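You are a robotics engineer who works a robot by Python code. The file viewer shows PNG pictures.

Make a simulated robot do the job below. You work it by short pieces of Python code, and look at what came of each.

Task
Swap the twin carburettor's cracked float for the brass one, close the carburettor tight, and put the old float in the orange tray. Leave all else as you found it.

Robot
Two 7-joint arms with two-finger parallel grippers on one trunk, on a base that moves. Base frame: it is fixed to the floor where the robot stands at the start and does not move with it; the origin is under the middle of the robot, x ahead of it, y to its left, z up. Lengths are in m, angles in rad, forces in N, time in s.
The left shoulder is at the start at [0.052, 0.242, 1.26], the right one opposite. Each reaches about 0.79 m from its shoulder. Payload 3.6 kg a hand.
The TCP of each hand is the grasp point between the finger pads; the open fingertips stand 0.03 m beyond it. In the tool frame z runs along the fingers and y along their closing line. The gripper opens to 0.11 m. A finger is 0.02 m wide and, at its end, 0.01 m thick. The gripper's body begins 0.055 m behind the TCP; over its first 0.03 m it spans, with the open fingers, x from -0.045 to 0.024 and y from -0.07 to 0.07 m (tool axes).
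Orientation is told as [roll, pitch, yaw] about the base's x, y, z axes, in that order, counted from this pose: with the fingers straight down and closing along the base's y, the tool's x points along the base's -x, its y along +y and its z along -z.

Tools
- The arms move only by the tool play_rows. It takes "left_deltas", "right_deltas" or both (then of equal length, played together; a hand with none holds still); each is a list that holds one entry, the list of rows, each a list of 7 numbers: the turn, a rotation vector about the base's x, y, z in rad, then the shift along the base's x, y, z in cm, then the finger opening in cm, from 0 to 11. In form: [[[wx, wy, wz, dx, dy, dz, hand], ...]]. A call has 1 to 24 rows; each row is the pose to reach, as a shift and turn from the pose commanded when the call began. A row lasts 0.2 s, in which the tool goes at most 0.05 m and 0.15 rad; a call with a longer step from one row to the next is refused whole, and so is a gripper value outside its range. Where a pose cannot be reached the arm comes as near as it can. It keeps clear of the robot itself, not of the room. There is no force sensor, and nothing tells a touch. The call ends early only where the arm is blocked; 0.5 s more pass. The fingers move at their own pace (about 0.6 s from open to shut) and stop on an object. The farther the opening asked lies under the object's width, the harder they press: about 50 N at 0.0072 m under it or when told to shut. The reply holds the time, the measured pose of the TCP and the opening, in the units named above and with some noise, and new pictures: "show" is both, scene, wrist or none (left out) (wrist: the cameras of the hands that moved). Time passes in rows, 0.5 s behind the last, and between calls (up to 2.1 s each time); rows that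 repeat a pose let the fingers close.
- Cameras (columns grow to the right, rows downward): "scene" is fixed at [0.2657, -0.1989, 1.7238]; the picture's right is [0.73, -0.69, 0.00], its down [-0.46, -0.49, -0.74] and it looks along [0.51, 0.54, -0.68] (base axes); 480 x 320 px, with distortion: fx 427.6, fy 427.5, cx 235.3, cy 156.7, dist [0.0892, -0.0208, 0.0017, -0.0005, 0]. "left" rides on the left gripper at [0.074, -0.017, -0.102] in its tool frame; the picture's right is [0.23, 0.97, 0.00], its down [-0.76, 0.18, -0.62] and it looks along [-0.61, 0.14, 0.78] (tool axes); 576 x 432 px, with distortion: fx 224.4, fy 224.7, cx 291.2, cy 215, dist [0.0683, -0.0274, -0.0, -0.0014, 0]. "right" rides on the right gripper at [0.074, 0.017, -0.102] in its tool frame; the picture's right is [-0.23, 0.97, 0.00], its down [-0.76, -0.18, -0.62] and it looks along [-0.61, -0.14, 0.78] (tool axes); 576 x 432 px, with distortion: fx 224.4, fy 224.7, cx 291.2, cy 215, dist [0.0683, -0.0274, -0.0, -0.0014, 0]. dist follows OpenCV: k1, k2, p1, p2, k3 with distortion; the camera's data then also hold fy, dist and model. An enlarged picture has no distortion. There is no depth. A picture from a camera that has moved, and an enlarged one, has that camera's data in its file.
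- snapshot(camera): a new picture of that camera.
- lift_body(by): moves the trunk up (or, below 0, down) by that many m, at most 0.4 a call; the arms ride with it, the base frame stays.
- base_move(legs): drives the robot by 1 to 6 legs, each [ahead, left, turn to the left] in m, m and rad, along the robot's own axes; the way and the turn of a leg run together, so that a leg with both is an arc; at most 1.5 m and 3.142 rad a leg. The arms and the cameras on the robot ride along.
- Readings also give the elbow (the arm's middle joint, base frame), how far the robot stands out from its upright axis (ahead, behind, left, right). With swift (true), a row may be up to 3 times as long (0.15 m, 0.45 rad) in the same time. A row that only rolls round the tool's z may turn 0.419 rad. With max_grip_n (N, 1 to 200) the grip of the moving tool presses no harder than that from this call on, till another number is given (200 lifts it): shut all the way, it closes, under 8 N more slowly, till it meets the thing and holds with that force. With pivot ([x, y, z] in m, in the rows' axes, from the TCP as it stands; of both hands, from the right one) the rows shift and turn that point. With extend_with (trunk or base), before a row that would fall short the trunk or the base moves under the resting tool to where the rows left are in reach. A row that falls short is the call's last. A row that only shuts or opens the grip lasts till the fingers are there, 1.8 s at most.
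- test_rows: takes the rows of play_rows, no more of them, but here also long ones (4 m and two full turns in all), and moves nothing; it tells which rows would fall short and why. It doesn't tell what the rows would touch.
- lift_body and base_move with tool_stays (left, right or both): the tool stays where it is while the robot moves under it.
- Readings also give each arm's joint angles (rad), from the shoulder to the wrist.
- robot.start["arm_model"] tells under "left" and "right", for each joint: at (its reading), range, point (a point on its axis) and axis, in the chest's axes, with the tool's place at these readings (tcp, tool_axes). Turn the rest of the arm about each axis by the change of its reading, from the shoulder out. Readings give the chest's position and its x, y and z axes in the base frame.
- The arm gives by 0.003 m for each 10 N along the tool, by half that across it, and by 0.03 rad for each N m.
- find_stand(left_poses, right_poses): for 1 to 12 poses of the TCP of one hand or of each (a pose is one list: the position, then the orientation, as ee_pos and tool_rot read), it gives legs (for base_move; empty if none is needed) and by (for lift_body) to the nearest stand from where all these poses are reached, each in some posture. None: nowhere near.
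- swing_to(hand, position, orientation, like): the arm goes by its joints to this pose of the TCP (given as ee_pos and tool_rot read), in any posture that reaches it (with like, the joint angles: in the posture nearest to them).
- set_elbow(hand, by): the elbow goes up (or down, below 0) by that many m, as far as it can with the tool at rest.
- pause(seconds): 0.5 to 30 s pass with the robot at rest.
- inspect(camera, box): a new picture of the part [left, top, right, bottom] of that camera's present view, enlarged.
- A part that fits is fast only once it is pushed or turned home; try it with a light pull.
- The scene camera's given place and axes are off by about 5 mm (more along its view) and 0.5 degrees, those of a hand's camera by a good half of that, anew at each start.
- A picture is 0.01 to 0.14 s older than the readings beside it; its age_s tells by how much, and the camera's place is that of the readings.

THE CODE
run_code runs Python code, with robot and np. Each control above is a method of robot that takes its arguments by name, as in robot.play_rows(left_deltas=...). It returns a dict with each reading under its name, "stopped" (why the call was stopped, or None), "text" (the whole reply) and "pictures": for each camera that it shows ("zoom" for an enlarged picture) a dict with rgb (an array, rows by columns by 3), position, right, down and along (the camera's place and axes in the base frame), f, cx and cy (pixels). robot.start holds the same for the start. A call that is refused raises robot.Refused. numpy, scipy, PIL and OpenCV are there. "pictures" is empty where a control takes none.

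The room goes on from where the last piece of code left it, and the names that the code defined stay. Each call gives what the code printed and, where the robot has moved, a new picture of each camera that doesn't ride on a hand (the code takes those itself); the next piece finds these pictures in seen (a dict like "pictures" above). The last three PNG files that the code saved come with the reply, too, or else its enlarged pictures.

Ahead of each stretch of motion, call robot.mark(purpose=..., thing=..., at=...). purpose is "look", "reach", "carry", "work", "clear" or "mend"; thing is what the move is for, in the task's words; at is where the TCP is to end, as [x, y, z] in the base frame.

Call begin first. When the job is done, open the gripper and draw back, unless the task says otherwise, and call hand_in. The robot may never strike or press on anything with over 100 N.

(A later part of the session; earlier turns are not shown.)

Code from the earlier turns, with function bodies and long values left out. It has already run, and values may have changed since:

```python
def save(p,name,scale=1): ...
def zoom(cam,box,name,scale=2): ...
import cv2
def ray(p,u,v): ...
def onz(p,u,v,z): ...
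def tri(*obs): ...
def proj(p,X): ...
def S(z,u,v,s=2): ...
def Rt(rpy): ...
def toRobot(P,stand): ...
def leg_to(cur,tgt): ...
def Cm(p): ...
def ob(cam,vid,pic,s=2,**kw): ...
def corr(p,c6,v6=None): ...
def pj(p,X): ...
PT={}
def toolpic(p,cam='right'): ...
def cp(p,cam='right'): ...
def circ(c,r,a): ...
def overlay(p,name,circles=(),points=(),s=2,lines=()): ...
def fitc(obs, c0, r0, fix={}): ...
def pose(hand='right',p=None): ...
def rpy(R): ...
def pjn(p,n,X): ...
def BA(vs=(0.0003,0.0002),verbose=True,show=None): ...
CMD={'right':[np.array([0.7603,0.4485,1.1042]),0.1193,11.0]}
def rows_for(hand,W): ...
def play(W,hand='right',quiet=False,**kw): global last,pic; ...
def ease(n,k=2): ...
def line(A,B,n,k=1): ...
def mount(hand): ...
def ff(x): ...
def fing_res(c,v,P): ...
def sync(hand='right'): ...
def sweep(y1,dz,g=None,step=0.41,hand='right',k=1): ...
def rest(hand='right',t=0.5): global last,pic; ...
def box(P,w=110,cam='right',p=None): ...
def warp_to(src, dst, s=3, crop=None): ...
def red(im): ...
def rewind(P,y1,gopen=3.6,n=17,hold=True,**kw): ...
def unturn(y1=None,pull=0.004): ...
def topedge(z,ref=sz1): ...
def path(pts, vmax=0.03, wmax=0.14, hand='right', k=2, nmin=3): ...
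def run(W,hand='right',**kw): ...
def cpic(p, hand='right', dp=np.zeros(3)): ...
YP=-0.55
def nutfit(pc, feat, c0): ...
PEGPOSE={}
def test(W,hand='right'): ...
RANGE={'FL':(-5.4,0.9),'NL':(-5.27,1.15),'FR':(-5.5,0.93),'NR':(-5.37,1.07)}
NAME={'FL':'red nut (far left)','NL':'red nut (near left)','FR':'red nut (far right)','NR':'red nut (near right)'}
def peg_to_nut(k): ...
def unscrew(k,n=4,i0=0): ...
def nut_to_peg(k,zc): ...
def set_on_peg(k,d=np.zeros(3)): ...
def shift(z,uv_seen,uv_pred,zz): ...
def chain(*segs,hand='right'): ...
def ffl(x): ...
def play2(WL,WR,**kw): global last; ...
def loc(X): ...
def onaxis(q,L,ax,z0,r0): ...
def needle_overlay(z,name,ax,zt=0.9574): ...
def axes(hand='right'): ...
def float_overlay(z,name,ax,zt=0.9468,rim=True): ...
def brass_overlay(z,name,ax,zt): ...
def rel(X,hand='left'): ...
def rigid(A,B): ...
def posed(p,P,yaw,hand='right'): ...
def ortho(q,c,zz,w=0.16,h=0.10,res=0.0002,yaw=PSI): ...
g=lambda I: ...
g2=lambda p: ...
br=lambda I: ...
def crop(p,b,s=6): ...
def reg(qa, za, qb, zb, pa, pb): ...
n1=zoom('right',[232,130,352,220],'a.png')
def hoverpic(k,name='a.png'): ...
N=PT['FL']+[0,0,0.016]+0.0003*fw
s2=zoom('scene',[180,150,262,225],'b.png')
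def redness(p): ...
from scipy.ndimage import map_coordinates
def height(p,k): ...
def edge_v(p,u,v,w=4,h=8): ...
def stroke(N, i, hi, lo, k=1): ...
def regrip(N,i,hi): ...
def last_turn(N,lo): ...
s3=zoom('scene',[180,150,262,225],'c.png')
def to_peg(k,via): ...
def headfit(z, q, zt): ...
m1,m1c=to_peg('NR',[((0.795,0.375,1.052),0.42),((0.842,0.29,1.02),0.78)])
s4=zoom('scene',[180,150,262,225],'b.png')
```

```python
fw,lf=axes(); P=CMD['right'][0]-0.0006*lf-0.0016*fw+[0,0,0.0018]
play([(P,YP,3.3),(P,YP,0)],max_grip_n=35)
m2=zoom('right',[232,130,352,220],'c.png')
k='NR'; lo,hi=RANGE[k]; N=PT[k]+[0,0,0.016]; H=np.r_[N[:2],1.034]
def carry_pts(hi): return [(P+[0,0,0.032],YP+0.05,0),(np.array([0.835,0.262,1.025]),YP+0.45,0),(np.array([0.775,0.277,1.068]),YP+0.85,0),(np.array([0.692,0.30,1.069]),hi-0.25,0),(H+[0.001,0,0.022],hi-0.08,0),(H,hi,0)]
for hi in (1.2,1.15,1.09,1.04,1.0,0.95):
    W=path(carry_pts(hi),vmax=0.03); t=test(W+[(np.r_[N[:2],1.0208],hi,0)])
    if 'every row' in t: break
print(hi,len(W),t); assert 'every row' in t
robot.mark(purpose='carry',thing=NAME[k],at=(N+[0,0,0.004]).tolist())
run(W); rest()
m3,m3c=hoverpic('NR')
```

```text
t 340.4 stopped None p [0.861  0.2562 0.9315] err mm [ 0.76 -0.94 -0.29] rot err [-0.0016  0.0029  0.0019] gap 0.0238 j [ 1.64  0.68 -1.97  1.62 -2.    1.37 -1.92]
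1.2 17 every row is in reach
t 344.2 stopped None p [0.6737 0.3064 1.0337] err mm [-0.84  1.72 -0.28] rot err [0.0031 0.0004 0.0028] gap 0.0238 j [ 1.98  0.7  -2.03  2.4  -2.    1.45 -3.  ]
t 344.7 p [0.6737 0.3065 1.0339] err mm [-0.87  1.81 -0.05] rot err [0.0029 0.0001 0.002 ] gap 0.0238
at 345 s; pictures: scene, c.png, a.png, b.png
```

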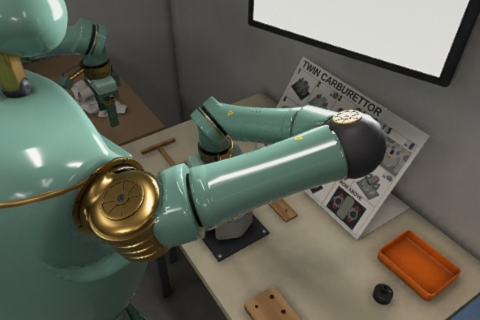

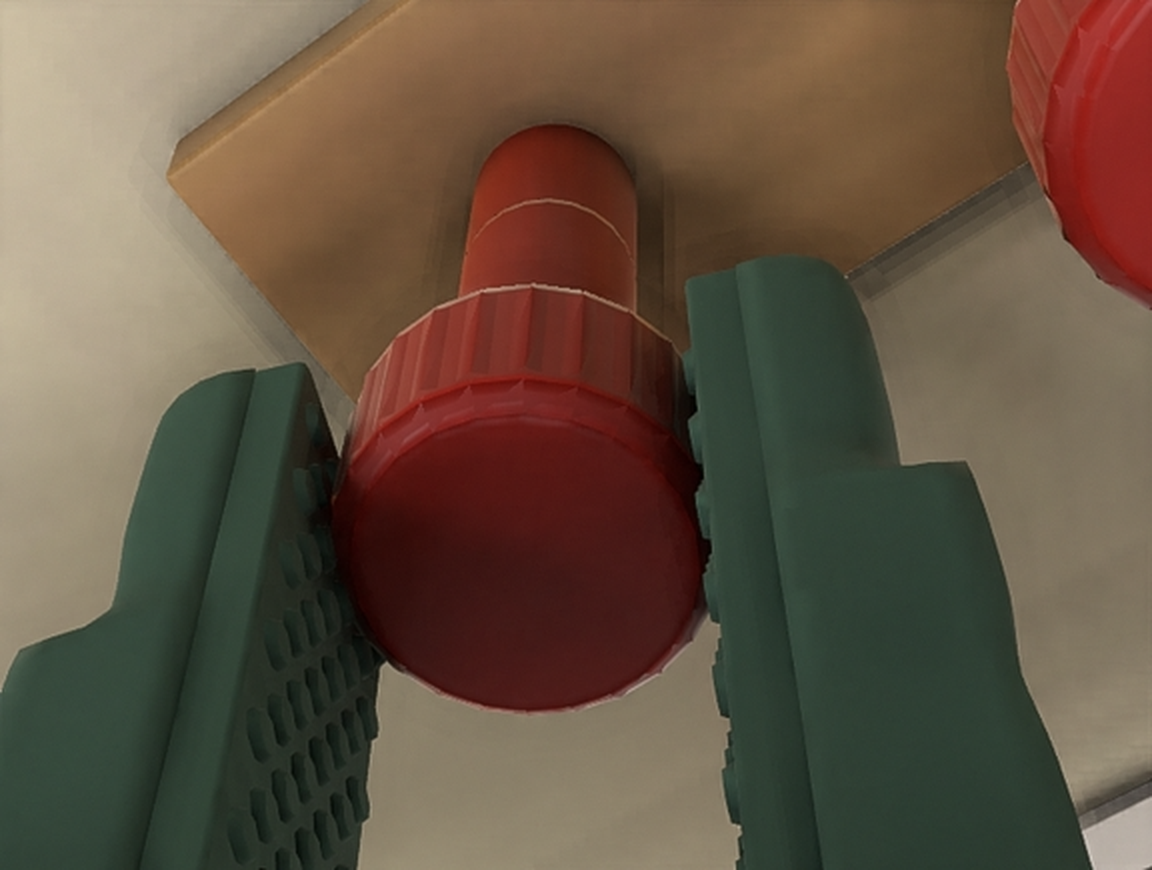

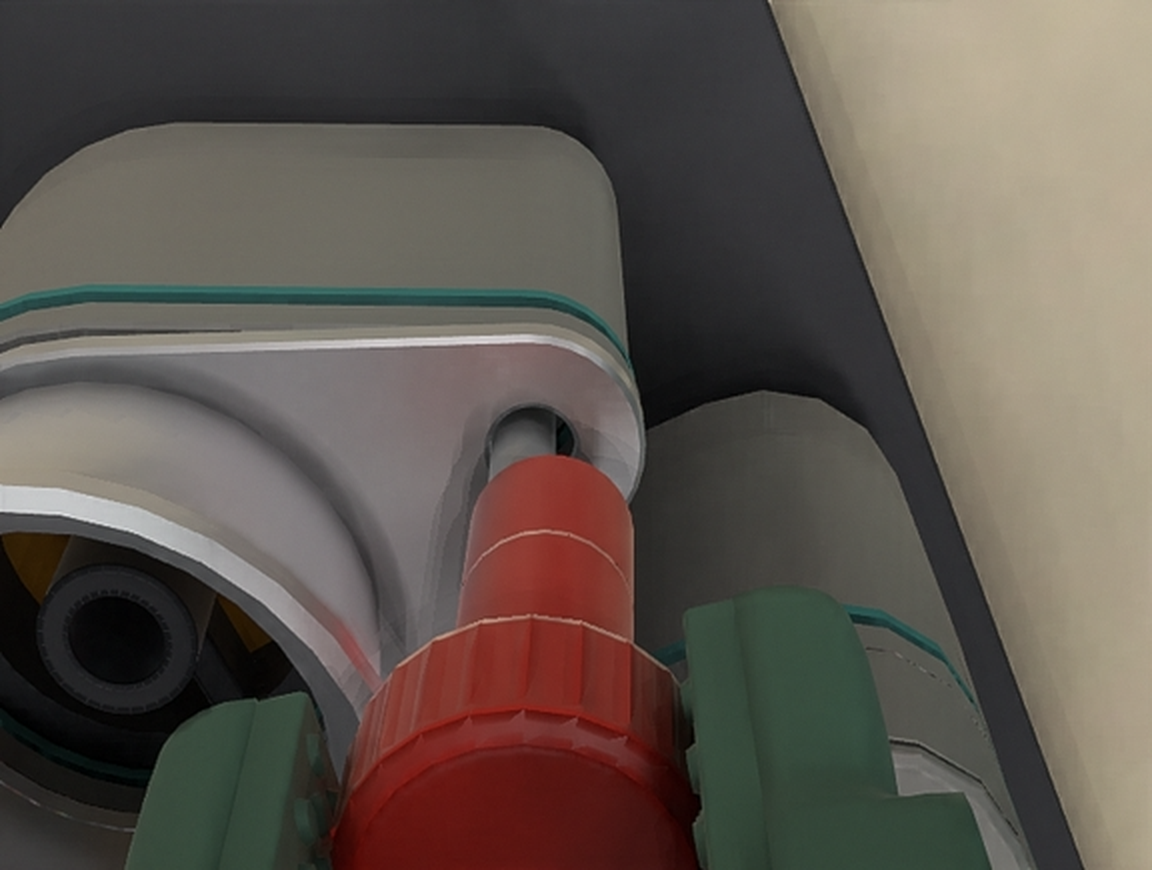

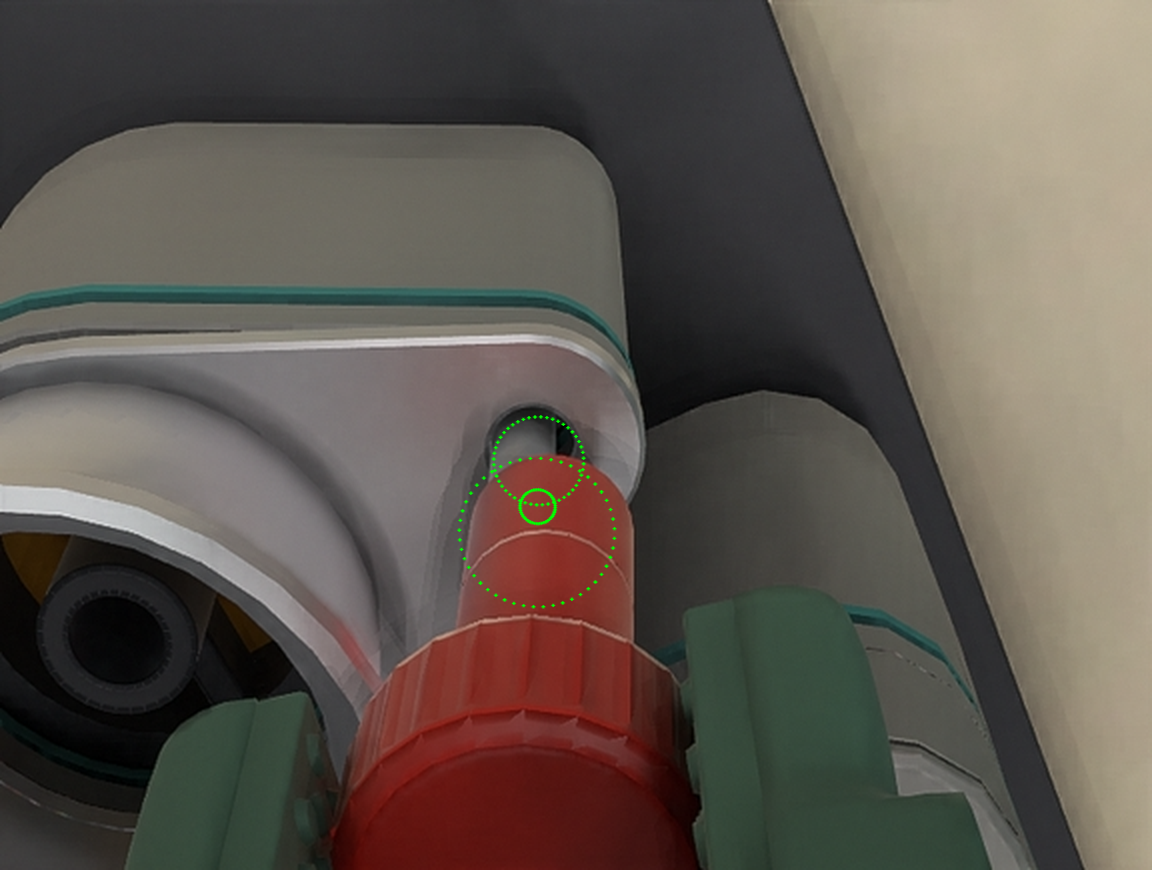

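```python
fw,lf=axes(); c=CMD['right'][0]
A_=c-0.0025*lf-0.0011*fw; C_=c-0.0015*lf-0.0011*fw
W=[(np.r_[A_[:2],1.0335],hi,0),(np.r_[A_[:2],1.0315],hi,0),(np.r_[A_[:2],1.028],hi,0),(np.r_[A_[:2],1.025],hi,0),(np.r_[((A_+C_)/2)[:2],1.0225],hi,0),(np.r_[C_[:2],1.0208],hi,0)]
play(W)
m4=zoom('right',[232,95,352,185],'a.png')
for lo in (-5.45,-5.4,-5.35,-5.3):
    t=test(sweep(lo,-0.001,step=0.4)); print(lo,t[:100])
```

```text
t 346.1 stopped None p [0.6754 0.3048 1.024 ] err mm [-0.11  1.65  3.17] rot err [0.0016 0.0015 0.0006] gap 0.0234 j [ 1.95  0.7  -2.05  2.39 -2.04  1.44 -2.99]
-5.45 every row is in reach
-5.4 every row is in reach
-5.35 every row is in reach
-5.3 every row is in reach
at 346 s; pictures: scene, a.png
```

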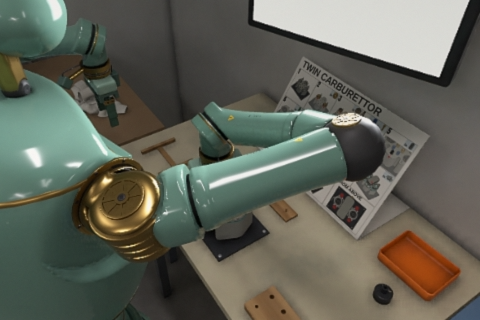

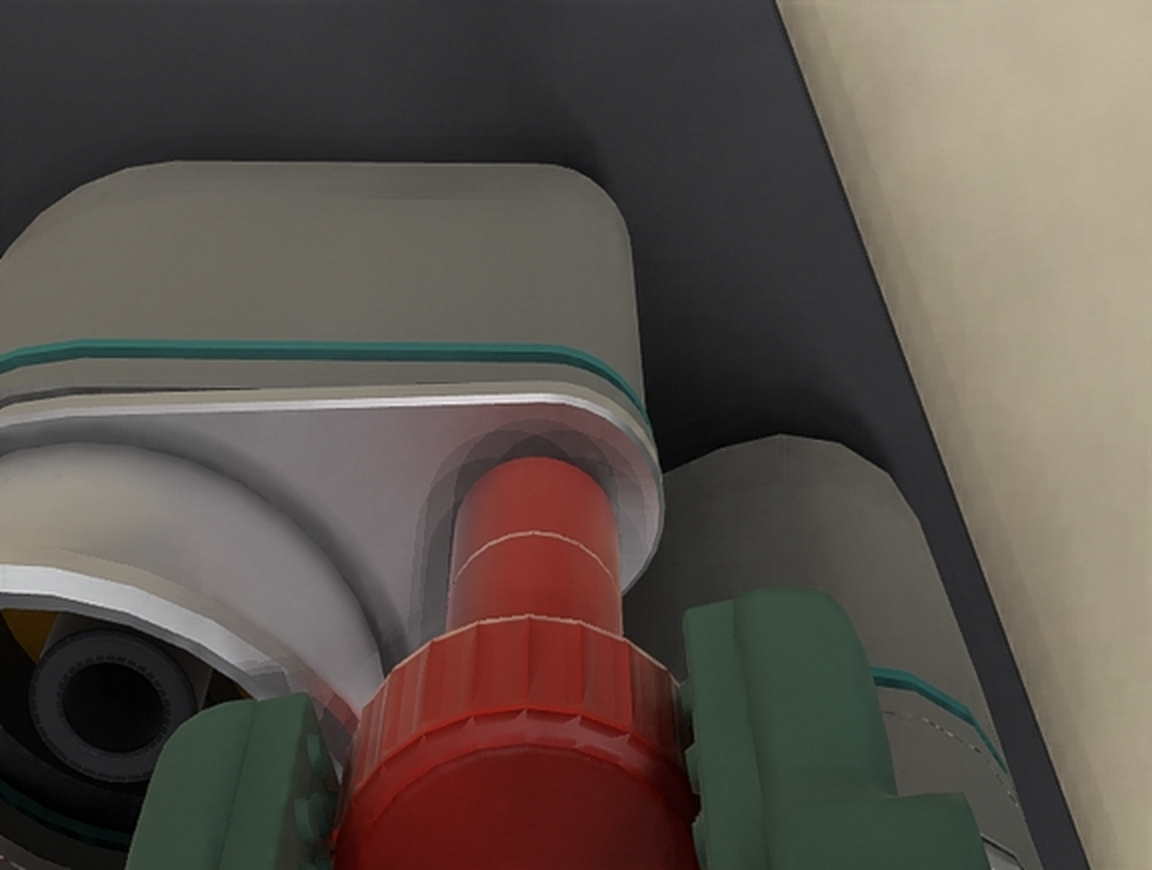

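```python
N=np.r_[C_[:2],1.0183]
robot.mark(purpose='work',thing=NAME['NR'],at=N.tolist())
lo=-5.3
play(sweep(lo,-0.001,k=2,step=0.415))
m5=zoom('right',[232,95,352,185],'a.png')
s5=zoom('scene',[180,150,262,225],'b.png'); print(height(s5,'NR'))
```

```text
t 350.1 stopped None p [0.6745 0.3051 1.0232] err mm [-1.07  1.94  3.39] rot err [-0.0016 -0.0008  0.002 ] gap 0.0234 j [ 1.11  0.72 -1.16  2.4  -2.75  2.4   2.91]
(np.float64(2.91), (199.55, np.float64(119.6), np.float64(45.5)), (195.85, np.float64(67.9), np.float64(21.2)), np.float64(1.272))
at 350 s; pictures: scene, a.png, b.png
```

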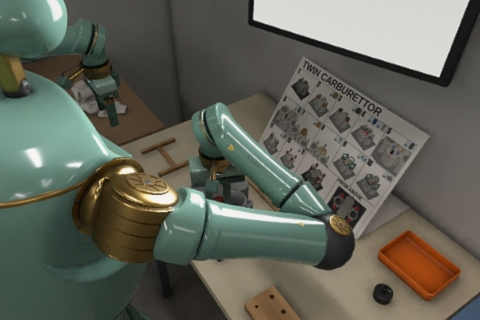

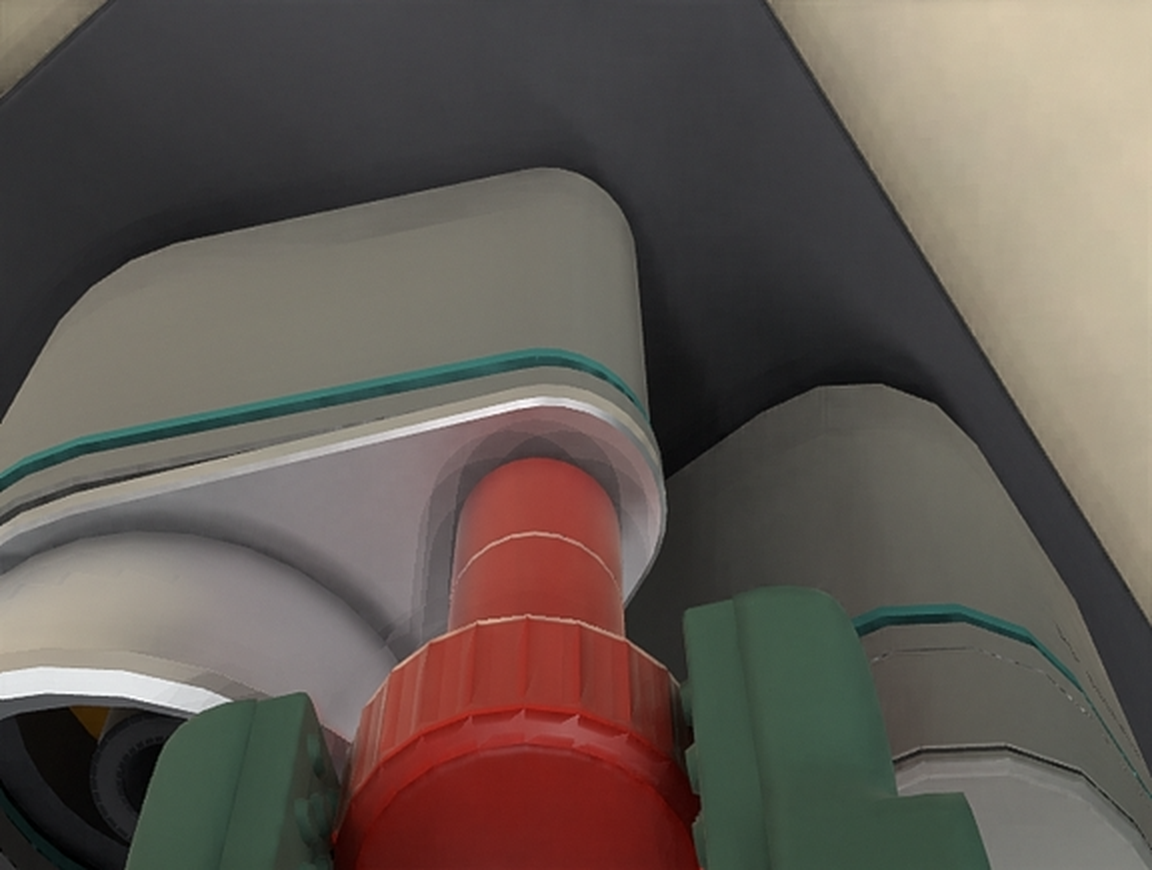

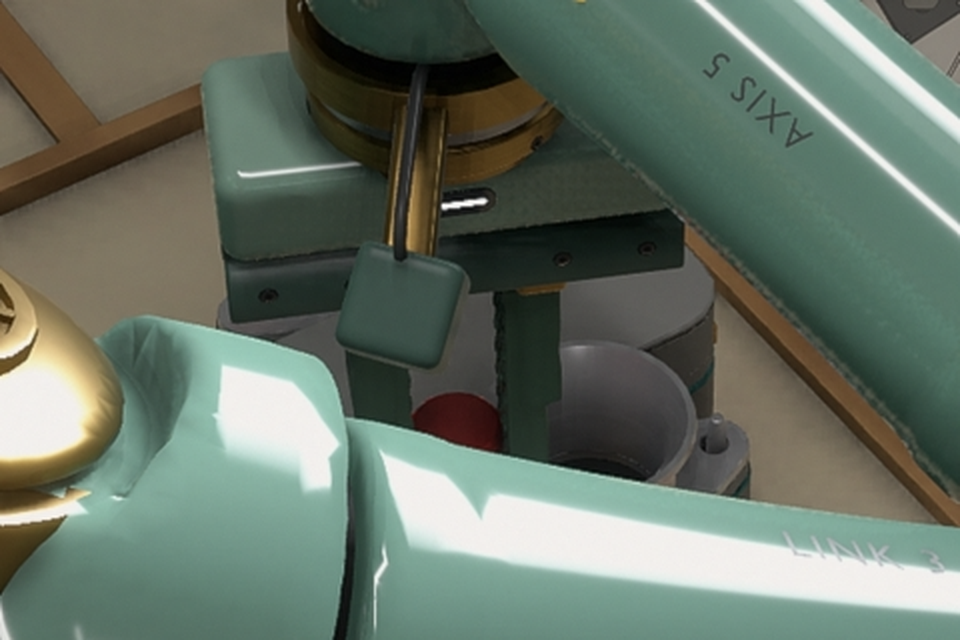

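```python
def regrip(N,i,his):
    P=np.r_[N[:2],N[2]+0.001*(4-i)]
    p,y,g_=CMD['right']
    for hi in his:
        W=[(P,y,3.6)]+line((P,y,3.6),(P,hi,3.6),17,1)
        t=test(W)
        if 'every row' in t: break
    else: print(t); raise RuntimeError('reach')
    play(W+[(P,hi,0)],quiet=True); print('hi',hi,'j7',last['right_joint angles'][-1]); return hi
def turn(lo):
    W=sweep(lo,-0.001,k=1,step=0.415); t=test(W)
    if 'every row' not in t: print(t); raise RuntimeError('reach')
    return play(W)
def sh(k,name='c.png'):
    s=zoom('scene',[180,150,262,225],name); print(k,'height',height(s,k)); return s
for i in (1,2):
    regrip(N,i,(1.15,1.1,1.05)); turn(-5.3); sh('NR')
regrip(N,3,(1.15,1.1,1.05))
m7=zoom('right',[232,130,352,220],'a.png')
last_turn(N,-5.3)
m8=zoom('right',[232,130,352,220],'b.png'); s6=sh('NR')
```

```text
hi 1.15 j7 -2.909
t 358.7 stopped None p [0.6742 0.3037 1.0225] err mm [-1.32  0.59  2.19] rot err [-0.0021  0.0034 -0.0048] gap 0.0234 j [ 1.12  0.72 -1.17  2.39 -2.74  2.39  2.92]
NR height (np.float64(1.93), (199.55, np.float64(119.6), np.float64(45.5)), (197.1, np.float64(67.7), np.float64(20.8)), np.float64(1.272))
hi 1.15 j7 -2.897
t 367.6 stopped None p [0.6745 0.3043 1.0201] err mm [-0.99  1.23  0.77] rot err [-0.0025  0.0064 -0.0098] gap 0.0234 j [ 1.12  0.72 -1.18  2.39 -2.74  2.38  2.94]
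NR height (np.float64(0.9), (199.55, np.float64(119.6), np.float64(45.5)), (198.4, np.float64(66.9), np.float64(21.4)), np.float64(1.272))
hi 1.15 j7 -2.892
t 376.8 stopped None p [0.6738 0.3046 1.02  ] err mm [-1.77  1.47  1.68] rot err [-0.0002  0.0017  0.0123] gap 0.0235 j [ 1.11  0.73 -1.18  2.39 -2.74  2.38  2.91]
NR height (np.float64(0.0), (199.55, np.float64(119.6), np.float64(45.5)), (199.55, np.float64(67.6), np.float64(20.8)), np.float64(1.272))
at 377 s; pictures: scene, a.png, b.png, c.png
```

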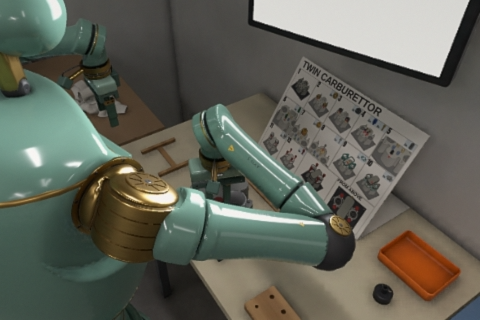

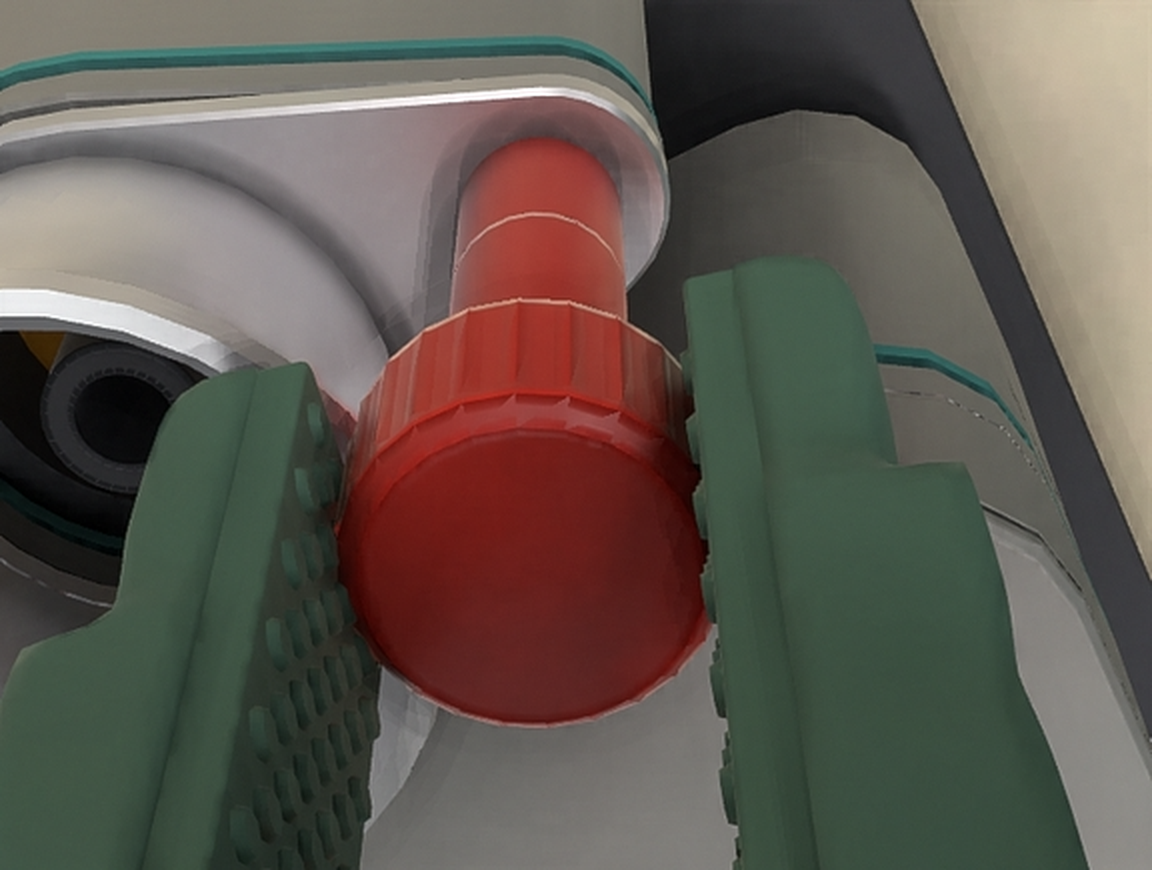

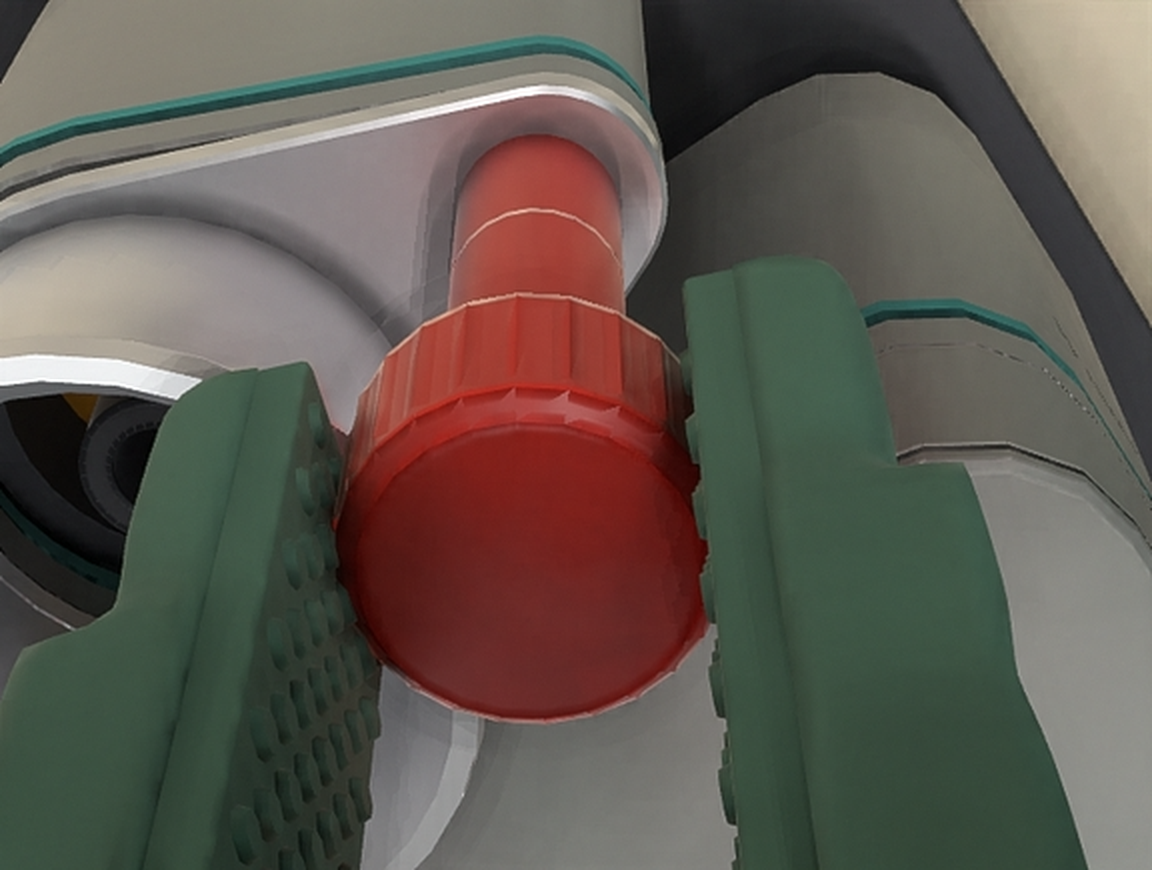

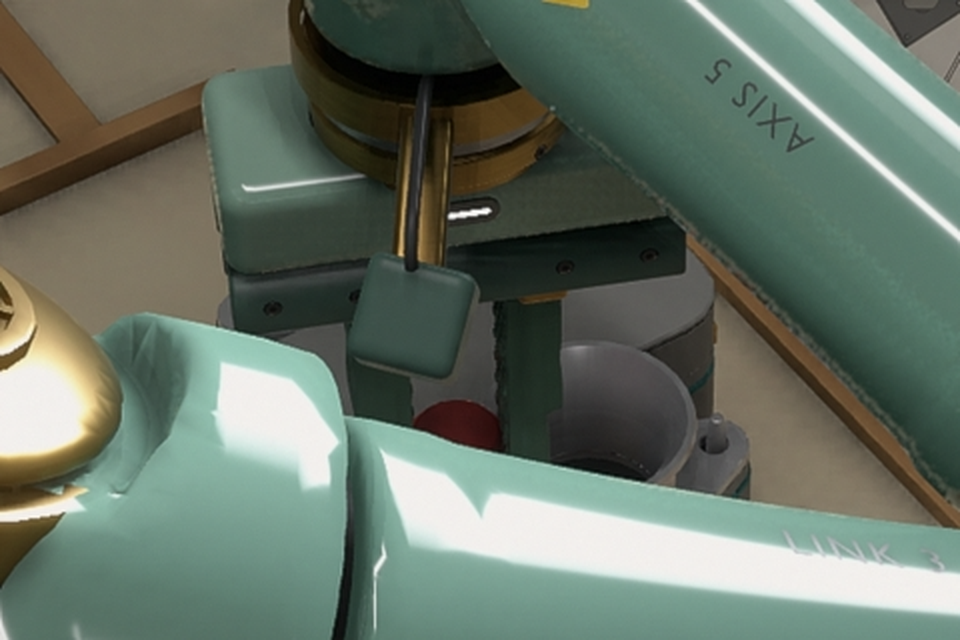

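```python
k1,k1c=to_peg('NL',[((0.725,0.315,1.053),0.36),((0.835,0.345,1.03),0.80)])
print(headfit(k1,k1c,0.9125))
s7=sh('NR','b.png')
```

```text
16 every row is in reach
t 381.1 stopped None p [0.8797 0.357  0.93  ] err mm [1.88 0.77 0.01] rot err [-0.0014  0.0015  0.0003] gap 0.0384 j [ 1.59  0.39 -1.9   1.39 -1.98  1.43 -1.87]
t 381.6 p [0.8797 0.3571 0.9302] err mm [1.9  0.88 0.21] rot err [-0.0007  0.0013 -0.0005] gap 0.0384
(array([ -0.1 ,  -0.99, -17.5 ]), np.float64(12.15), np.float64(0.31))
NR height (np.float64(1.61), (199.55, np.float64(119.6), np.float64(45.5)), (197.5, np.float64(145.6), np.float64(129.3)), np.float64(1.272))
at 382 s; pictures: scene, a.png, b.png
```

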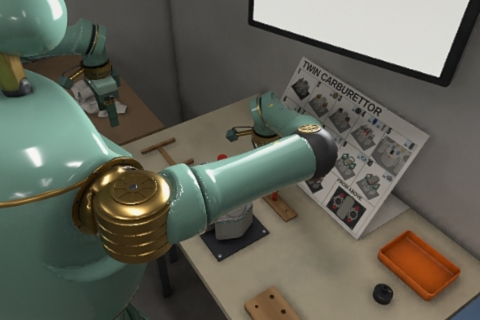

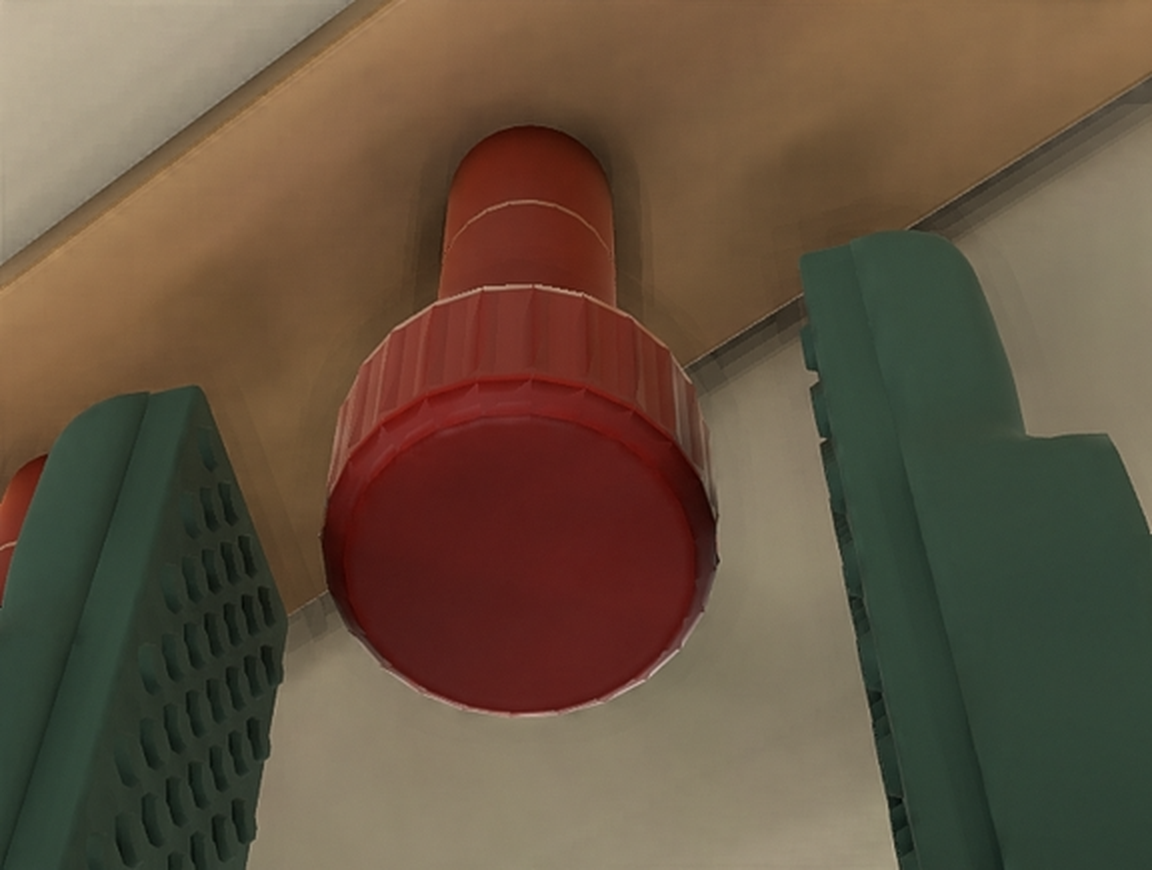

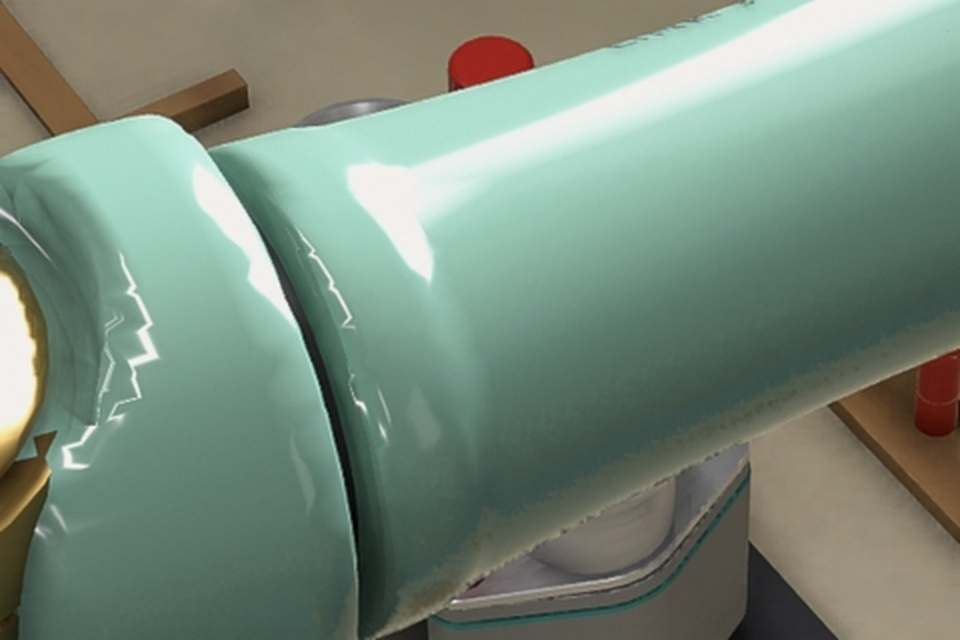

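```python
fw,lf=axes(); P=CMD['right'][0]-0.0005*lf
play([(P,YP,3.3),(P,YP,0)],max_grip_n=35)
k2=zoom('right',[232,130,352,220],'c.png')
k='NL'; lo,hi=RANGE[k]; N=PT[k]+[0,0,0.016]; H=np.r_[N[:2],1.034]
def carry_pts(hi): return [(P+[0,0,0.032],YP+0.05,0),(np.array([0.855,0.352,1.025]),YP+0.45,0),(np.array([0.79,0.353,1.063]),YP+0.9,0),(np.array([0.708,0.402,1.069]),hi-0.28,0),(H+[0.0005,-0.001,0.022],hi-0.08,0),(H,hi,0)]
for hi in (1.27,1.22,1.17,1.12,1.05):
    W=path(carry_pts(hi),vmax=0.03); t=test(W+[(np.r_[N[:2],1.0208],hi+0.03,0)])
    if 'every row' in t: break
print(hi,len(W),t); assert 'every row' in t
robot.mark(purpose='carry',thing=NAME[k],at=(N+[0,0,0.004]).tolist())
run(W); rest()
k3,k3c=hoverpic('NL')
```

```text
t 383.2 stopped None p [0.8776 0.3569 0.9303] err mm [0.03 1.13 0.34] rot err [-0.0049  0.002   0.0005] gap 0.0234 j [ 1.59  0.39 -1.9   1.39 -1.98  1.43 -1.88]
1.27 18 every row is in reach
t 387.4 stopped None p [0.6929 0.4202 1.0351] err mm [-0.5   0.84  1.09] rot err [ 0.0018 -0.0043  0.0003] gap 0.0234 j [ 1.9   0.32 -1.91  2.09 -1.92  1.46 -3.  ]
t 387.9 p [0.6928 0.4203 1.0352] err mm [-0.58  0.9   1.21] rot err [ 0.0016 -0.0045 -0.0011] gap 0.0234
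at 388 s; pictures: scene, c.png, a.png, b.png
```

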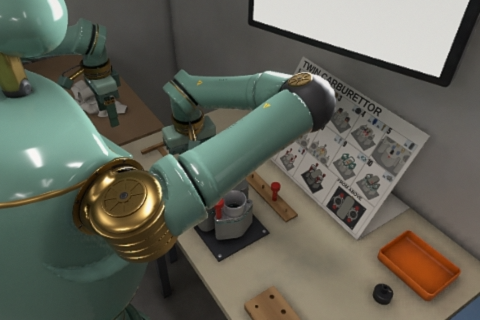

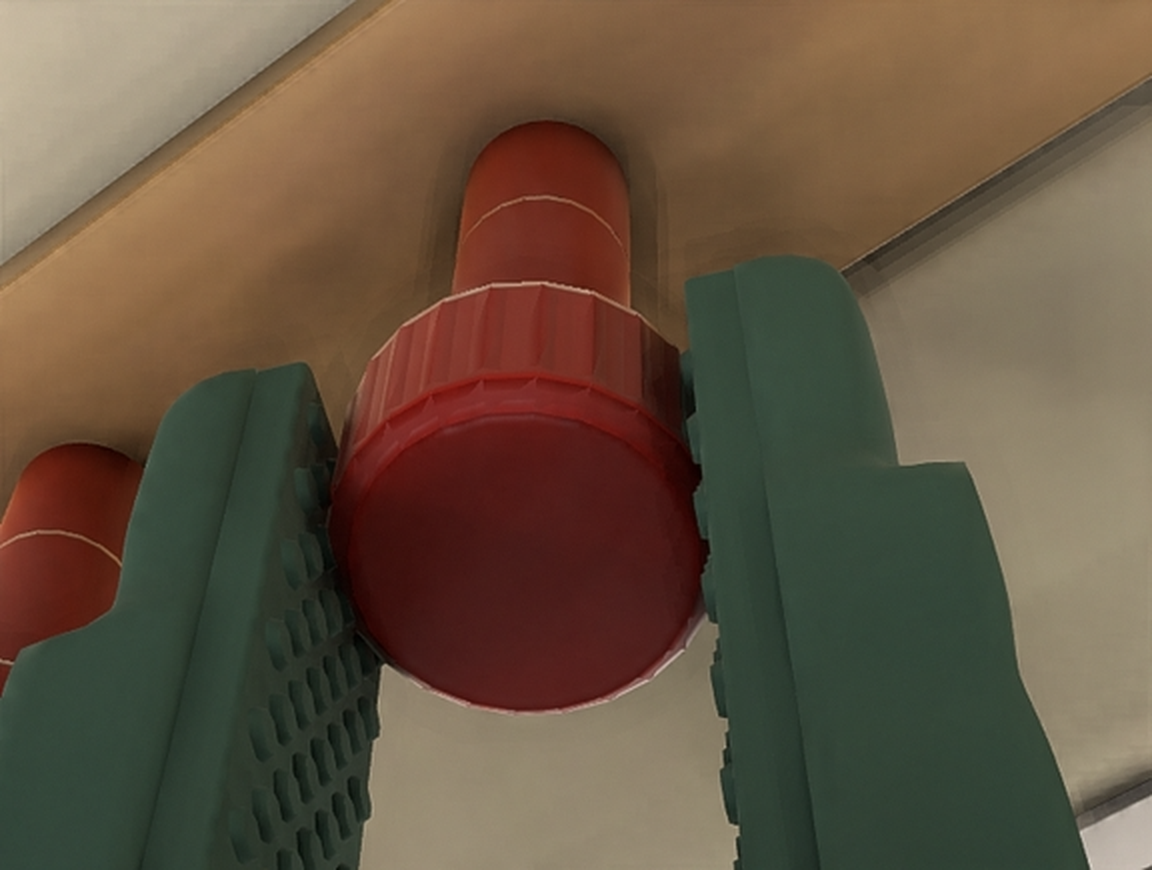

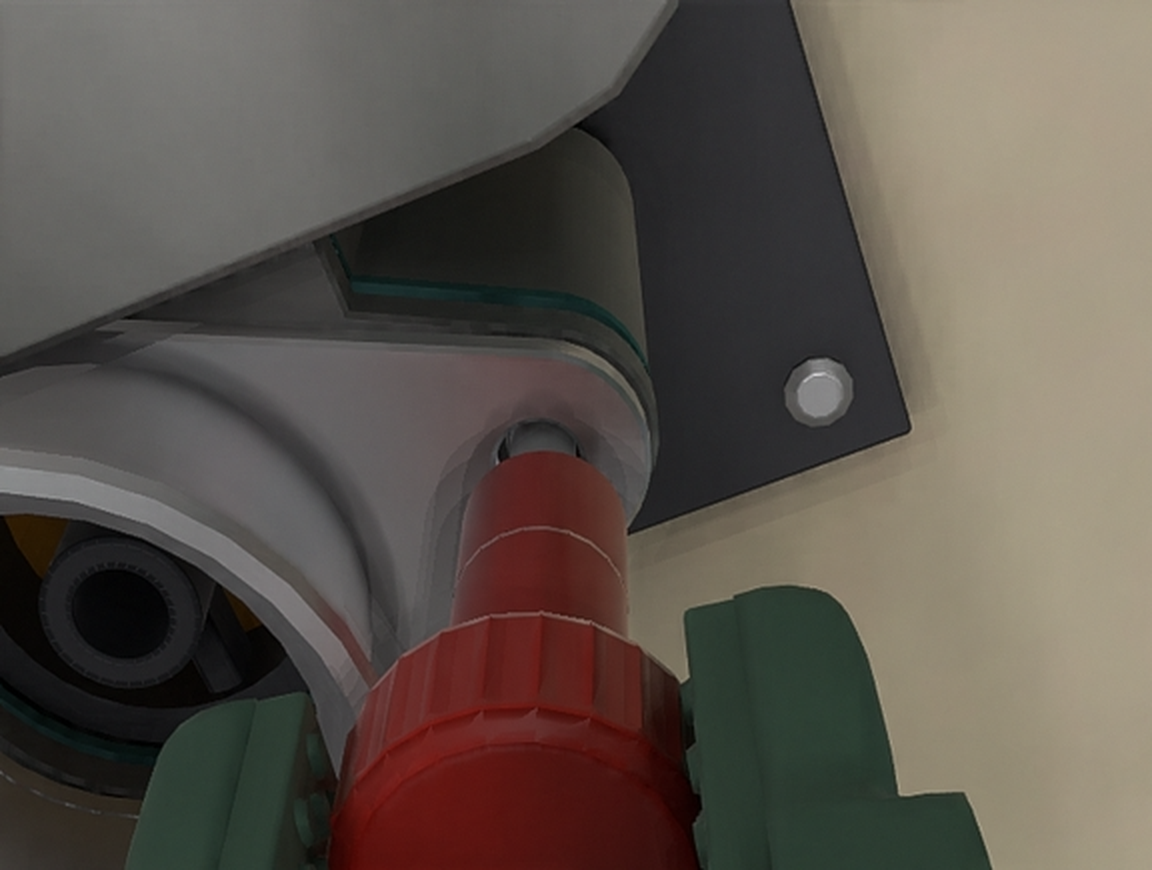

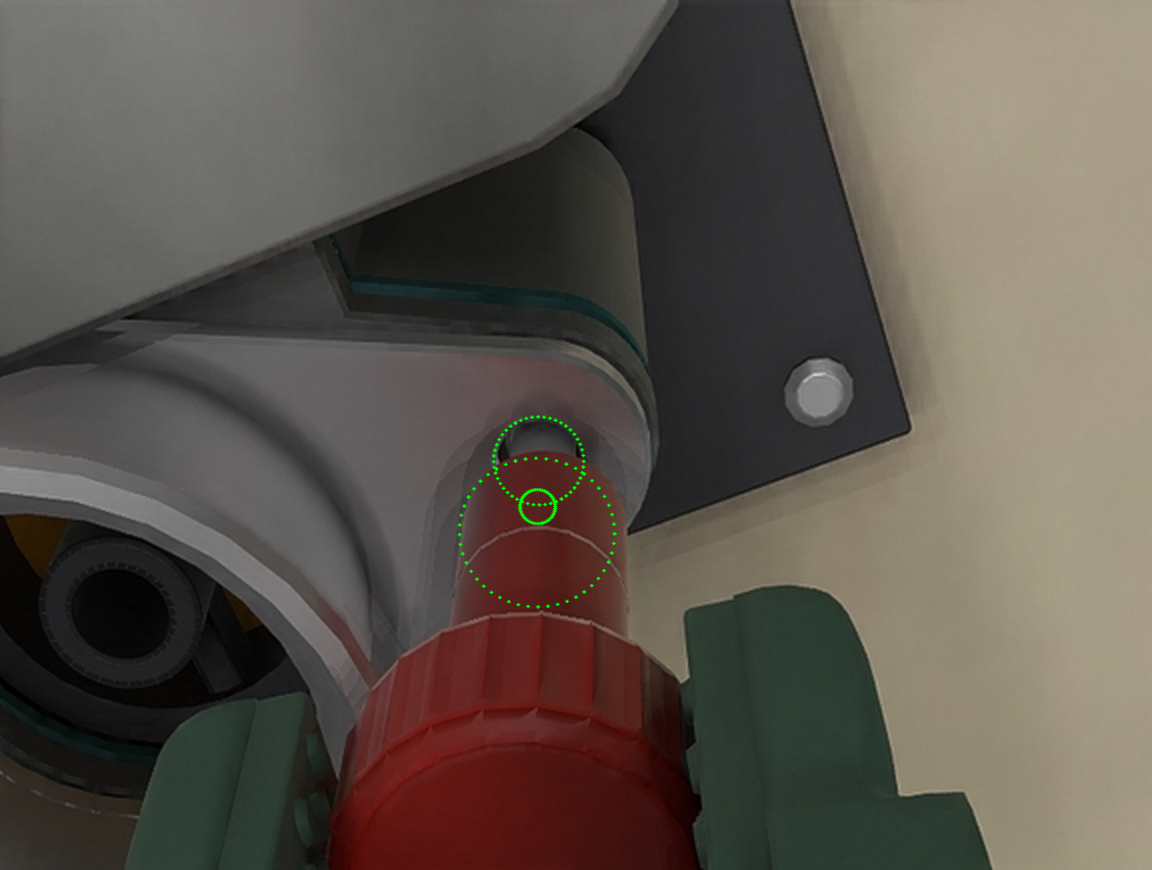

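```python
fw,lf=axes(); c=CMD['right'][0]
A_=c-0.0002*lf+0.0005*fw; C_=c+0.0001*lf+0.0003*fw
W=[(np.r_[A_[:2],1.0315],hi,0),(np.r_[A_[:2],1.028],hi,0),(np.r_[A_[:2],1.0245],hi,0),(np.r_[C_[:2],1.0208],hi,0)]
play(W)
k4=zoom('right',[232,95,352,185],'a.png')
for lo in (-5.35,-5.3,-5.25,-5.2):
    t=test(sweep(lo,-0.001,step=0.4)); print(lo,t[:100])
```

```text
t 389.0 stopped None p [0.6929 0.4208 1.0223] err mm [-0.48  1.08  1.45] rot err [-0.0047 -0.0023 -0.0034] gap 0.0234 j [ 1.88  0.31 -1.93  2.08 -1.95  1.44 -2.98]
-5.35 every row is in reach
-5.3 every row is in reach
-5.25 every row is in reach
-5.2 every row is in reach
at 389 s; pictures: scene, a.png
```

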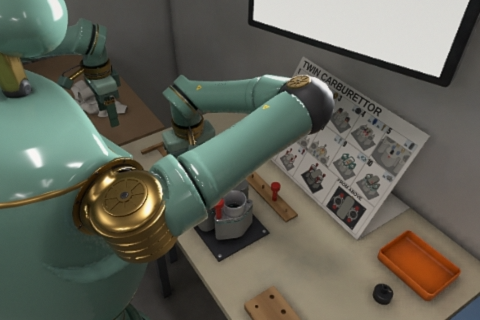

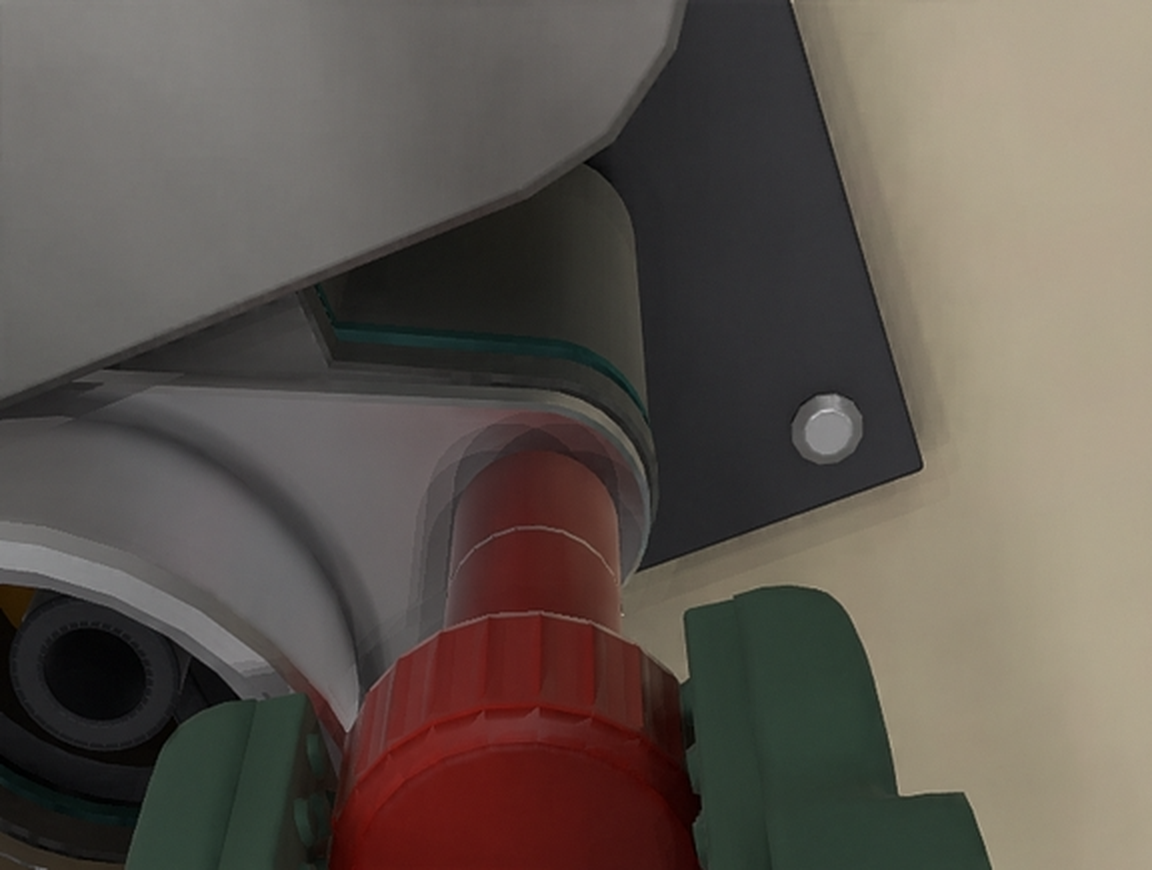

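```python
N=np.r_[C_[:2],1.0183]
robot.mark(purpose='work',thing=NAME['NL'],at=N.tolist())
play(sweep(-5.22,-0.001,k=2,step=0.415))
k5=zoom('right',[232,95,352,185],'a.png')
s8=sh('NL','b.png')
```

```text
t 393.0 stopped None p [0.6928 0.4195 1.0217] err mm [-0.58 -0.16  1.94] rot err [-0.0046  0.0019  0.0006] gap 0.0234 j [ 1.25  0.34 -1.31  2.08 -2.74  2.35  2.97]
NL height (np.float64(3.08), (73.05, np.float64(128.9), np.float64(40.9)), (69.15, np.float64(74.3), np.float64(14.2)), np.float64(1.268))
at 393 s; pictures: scene, a.png, b.png
```

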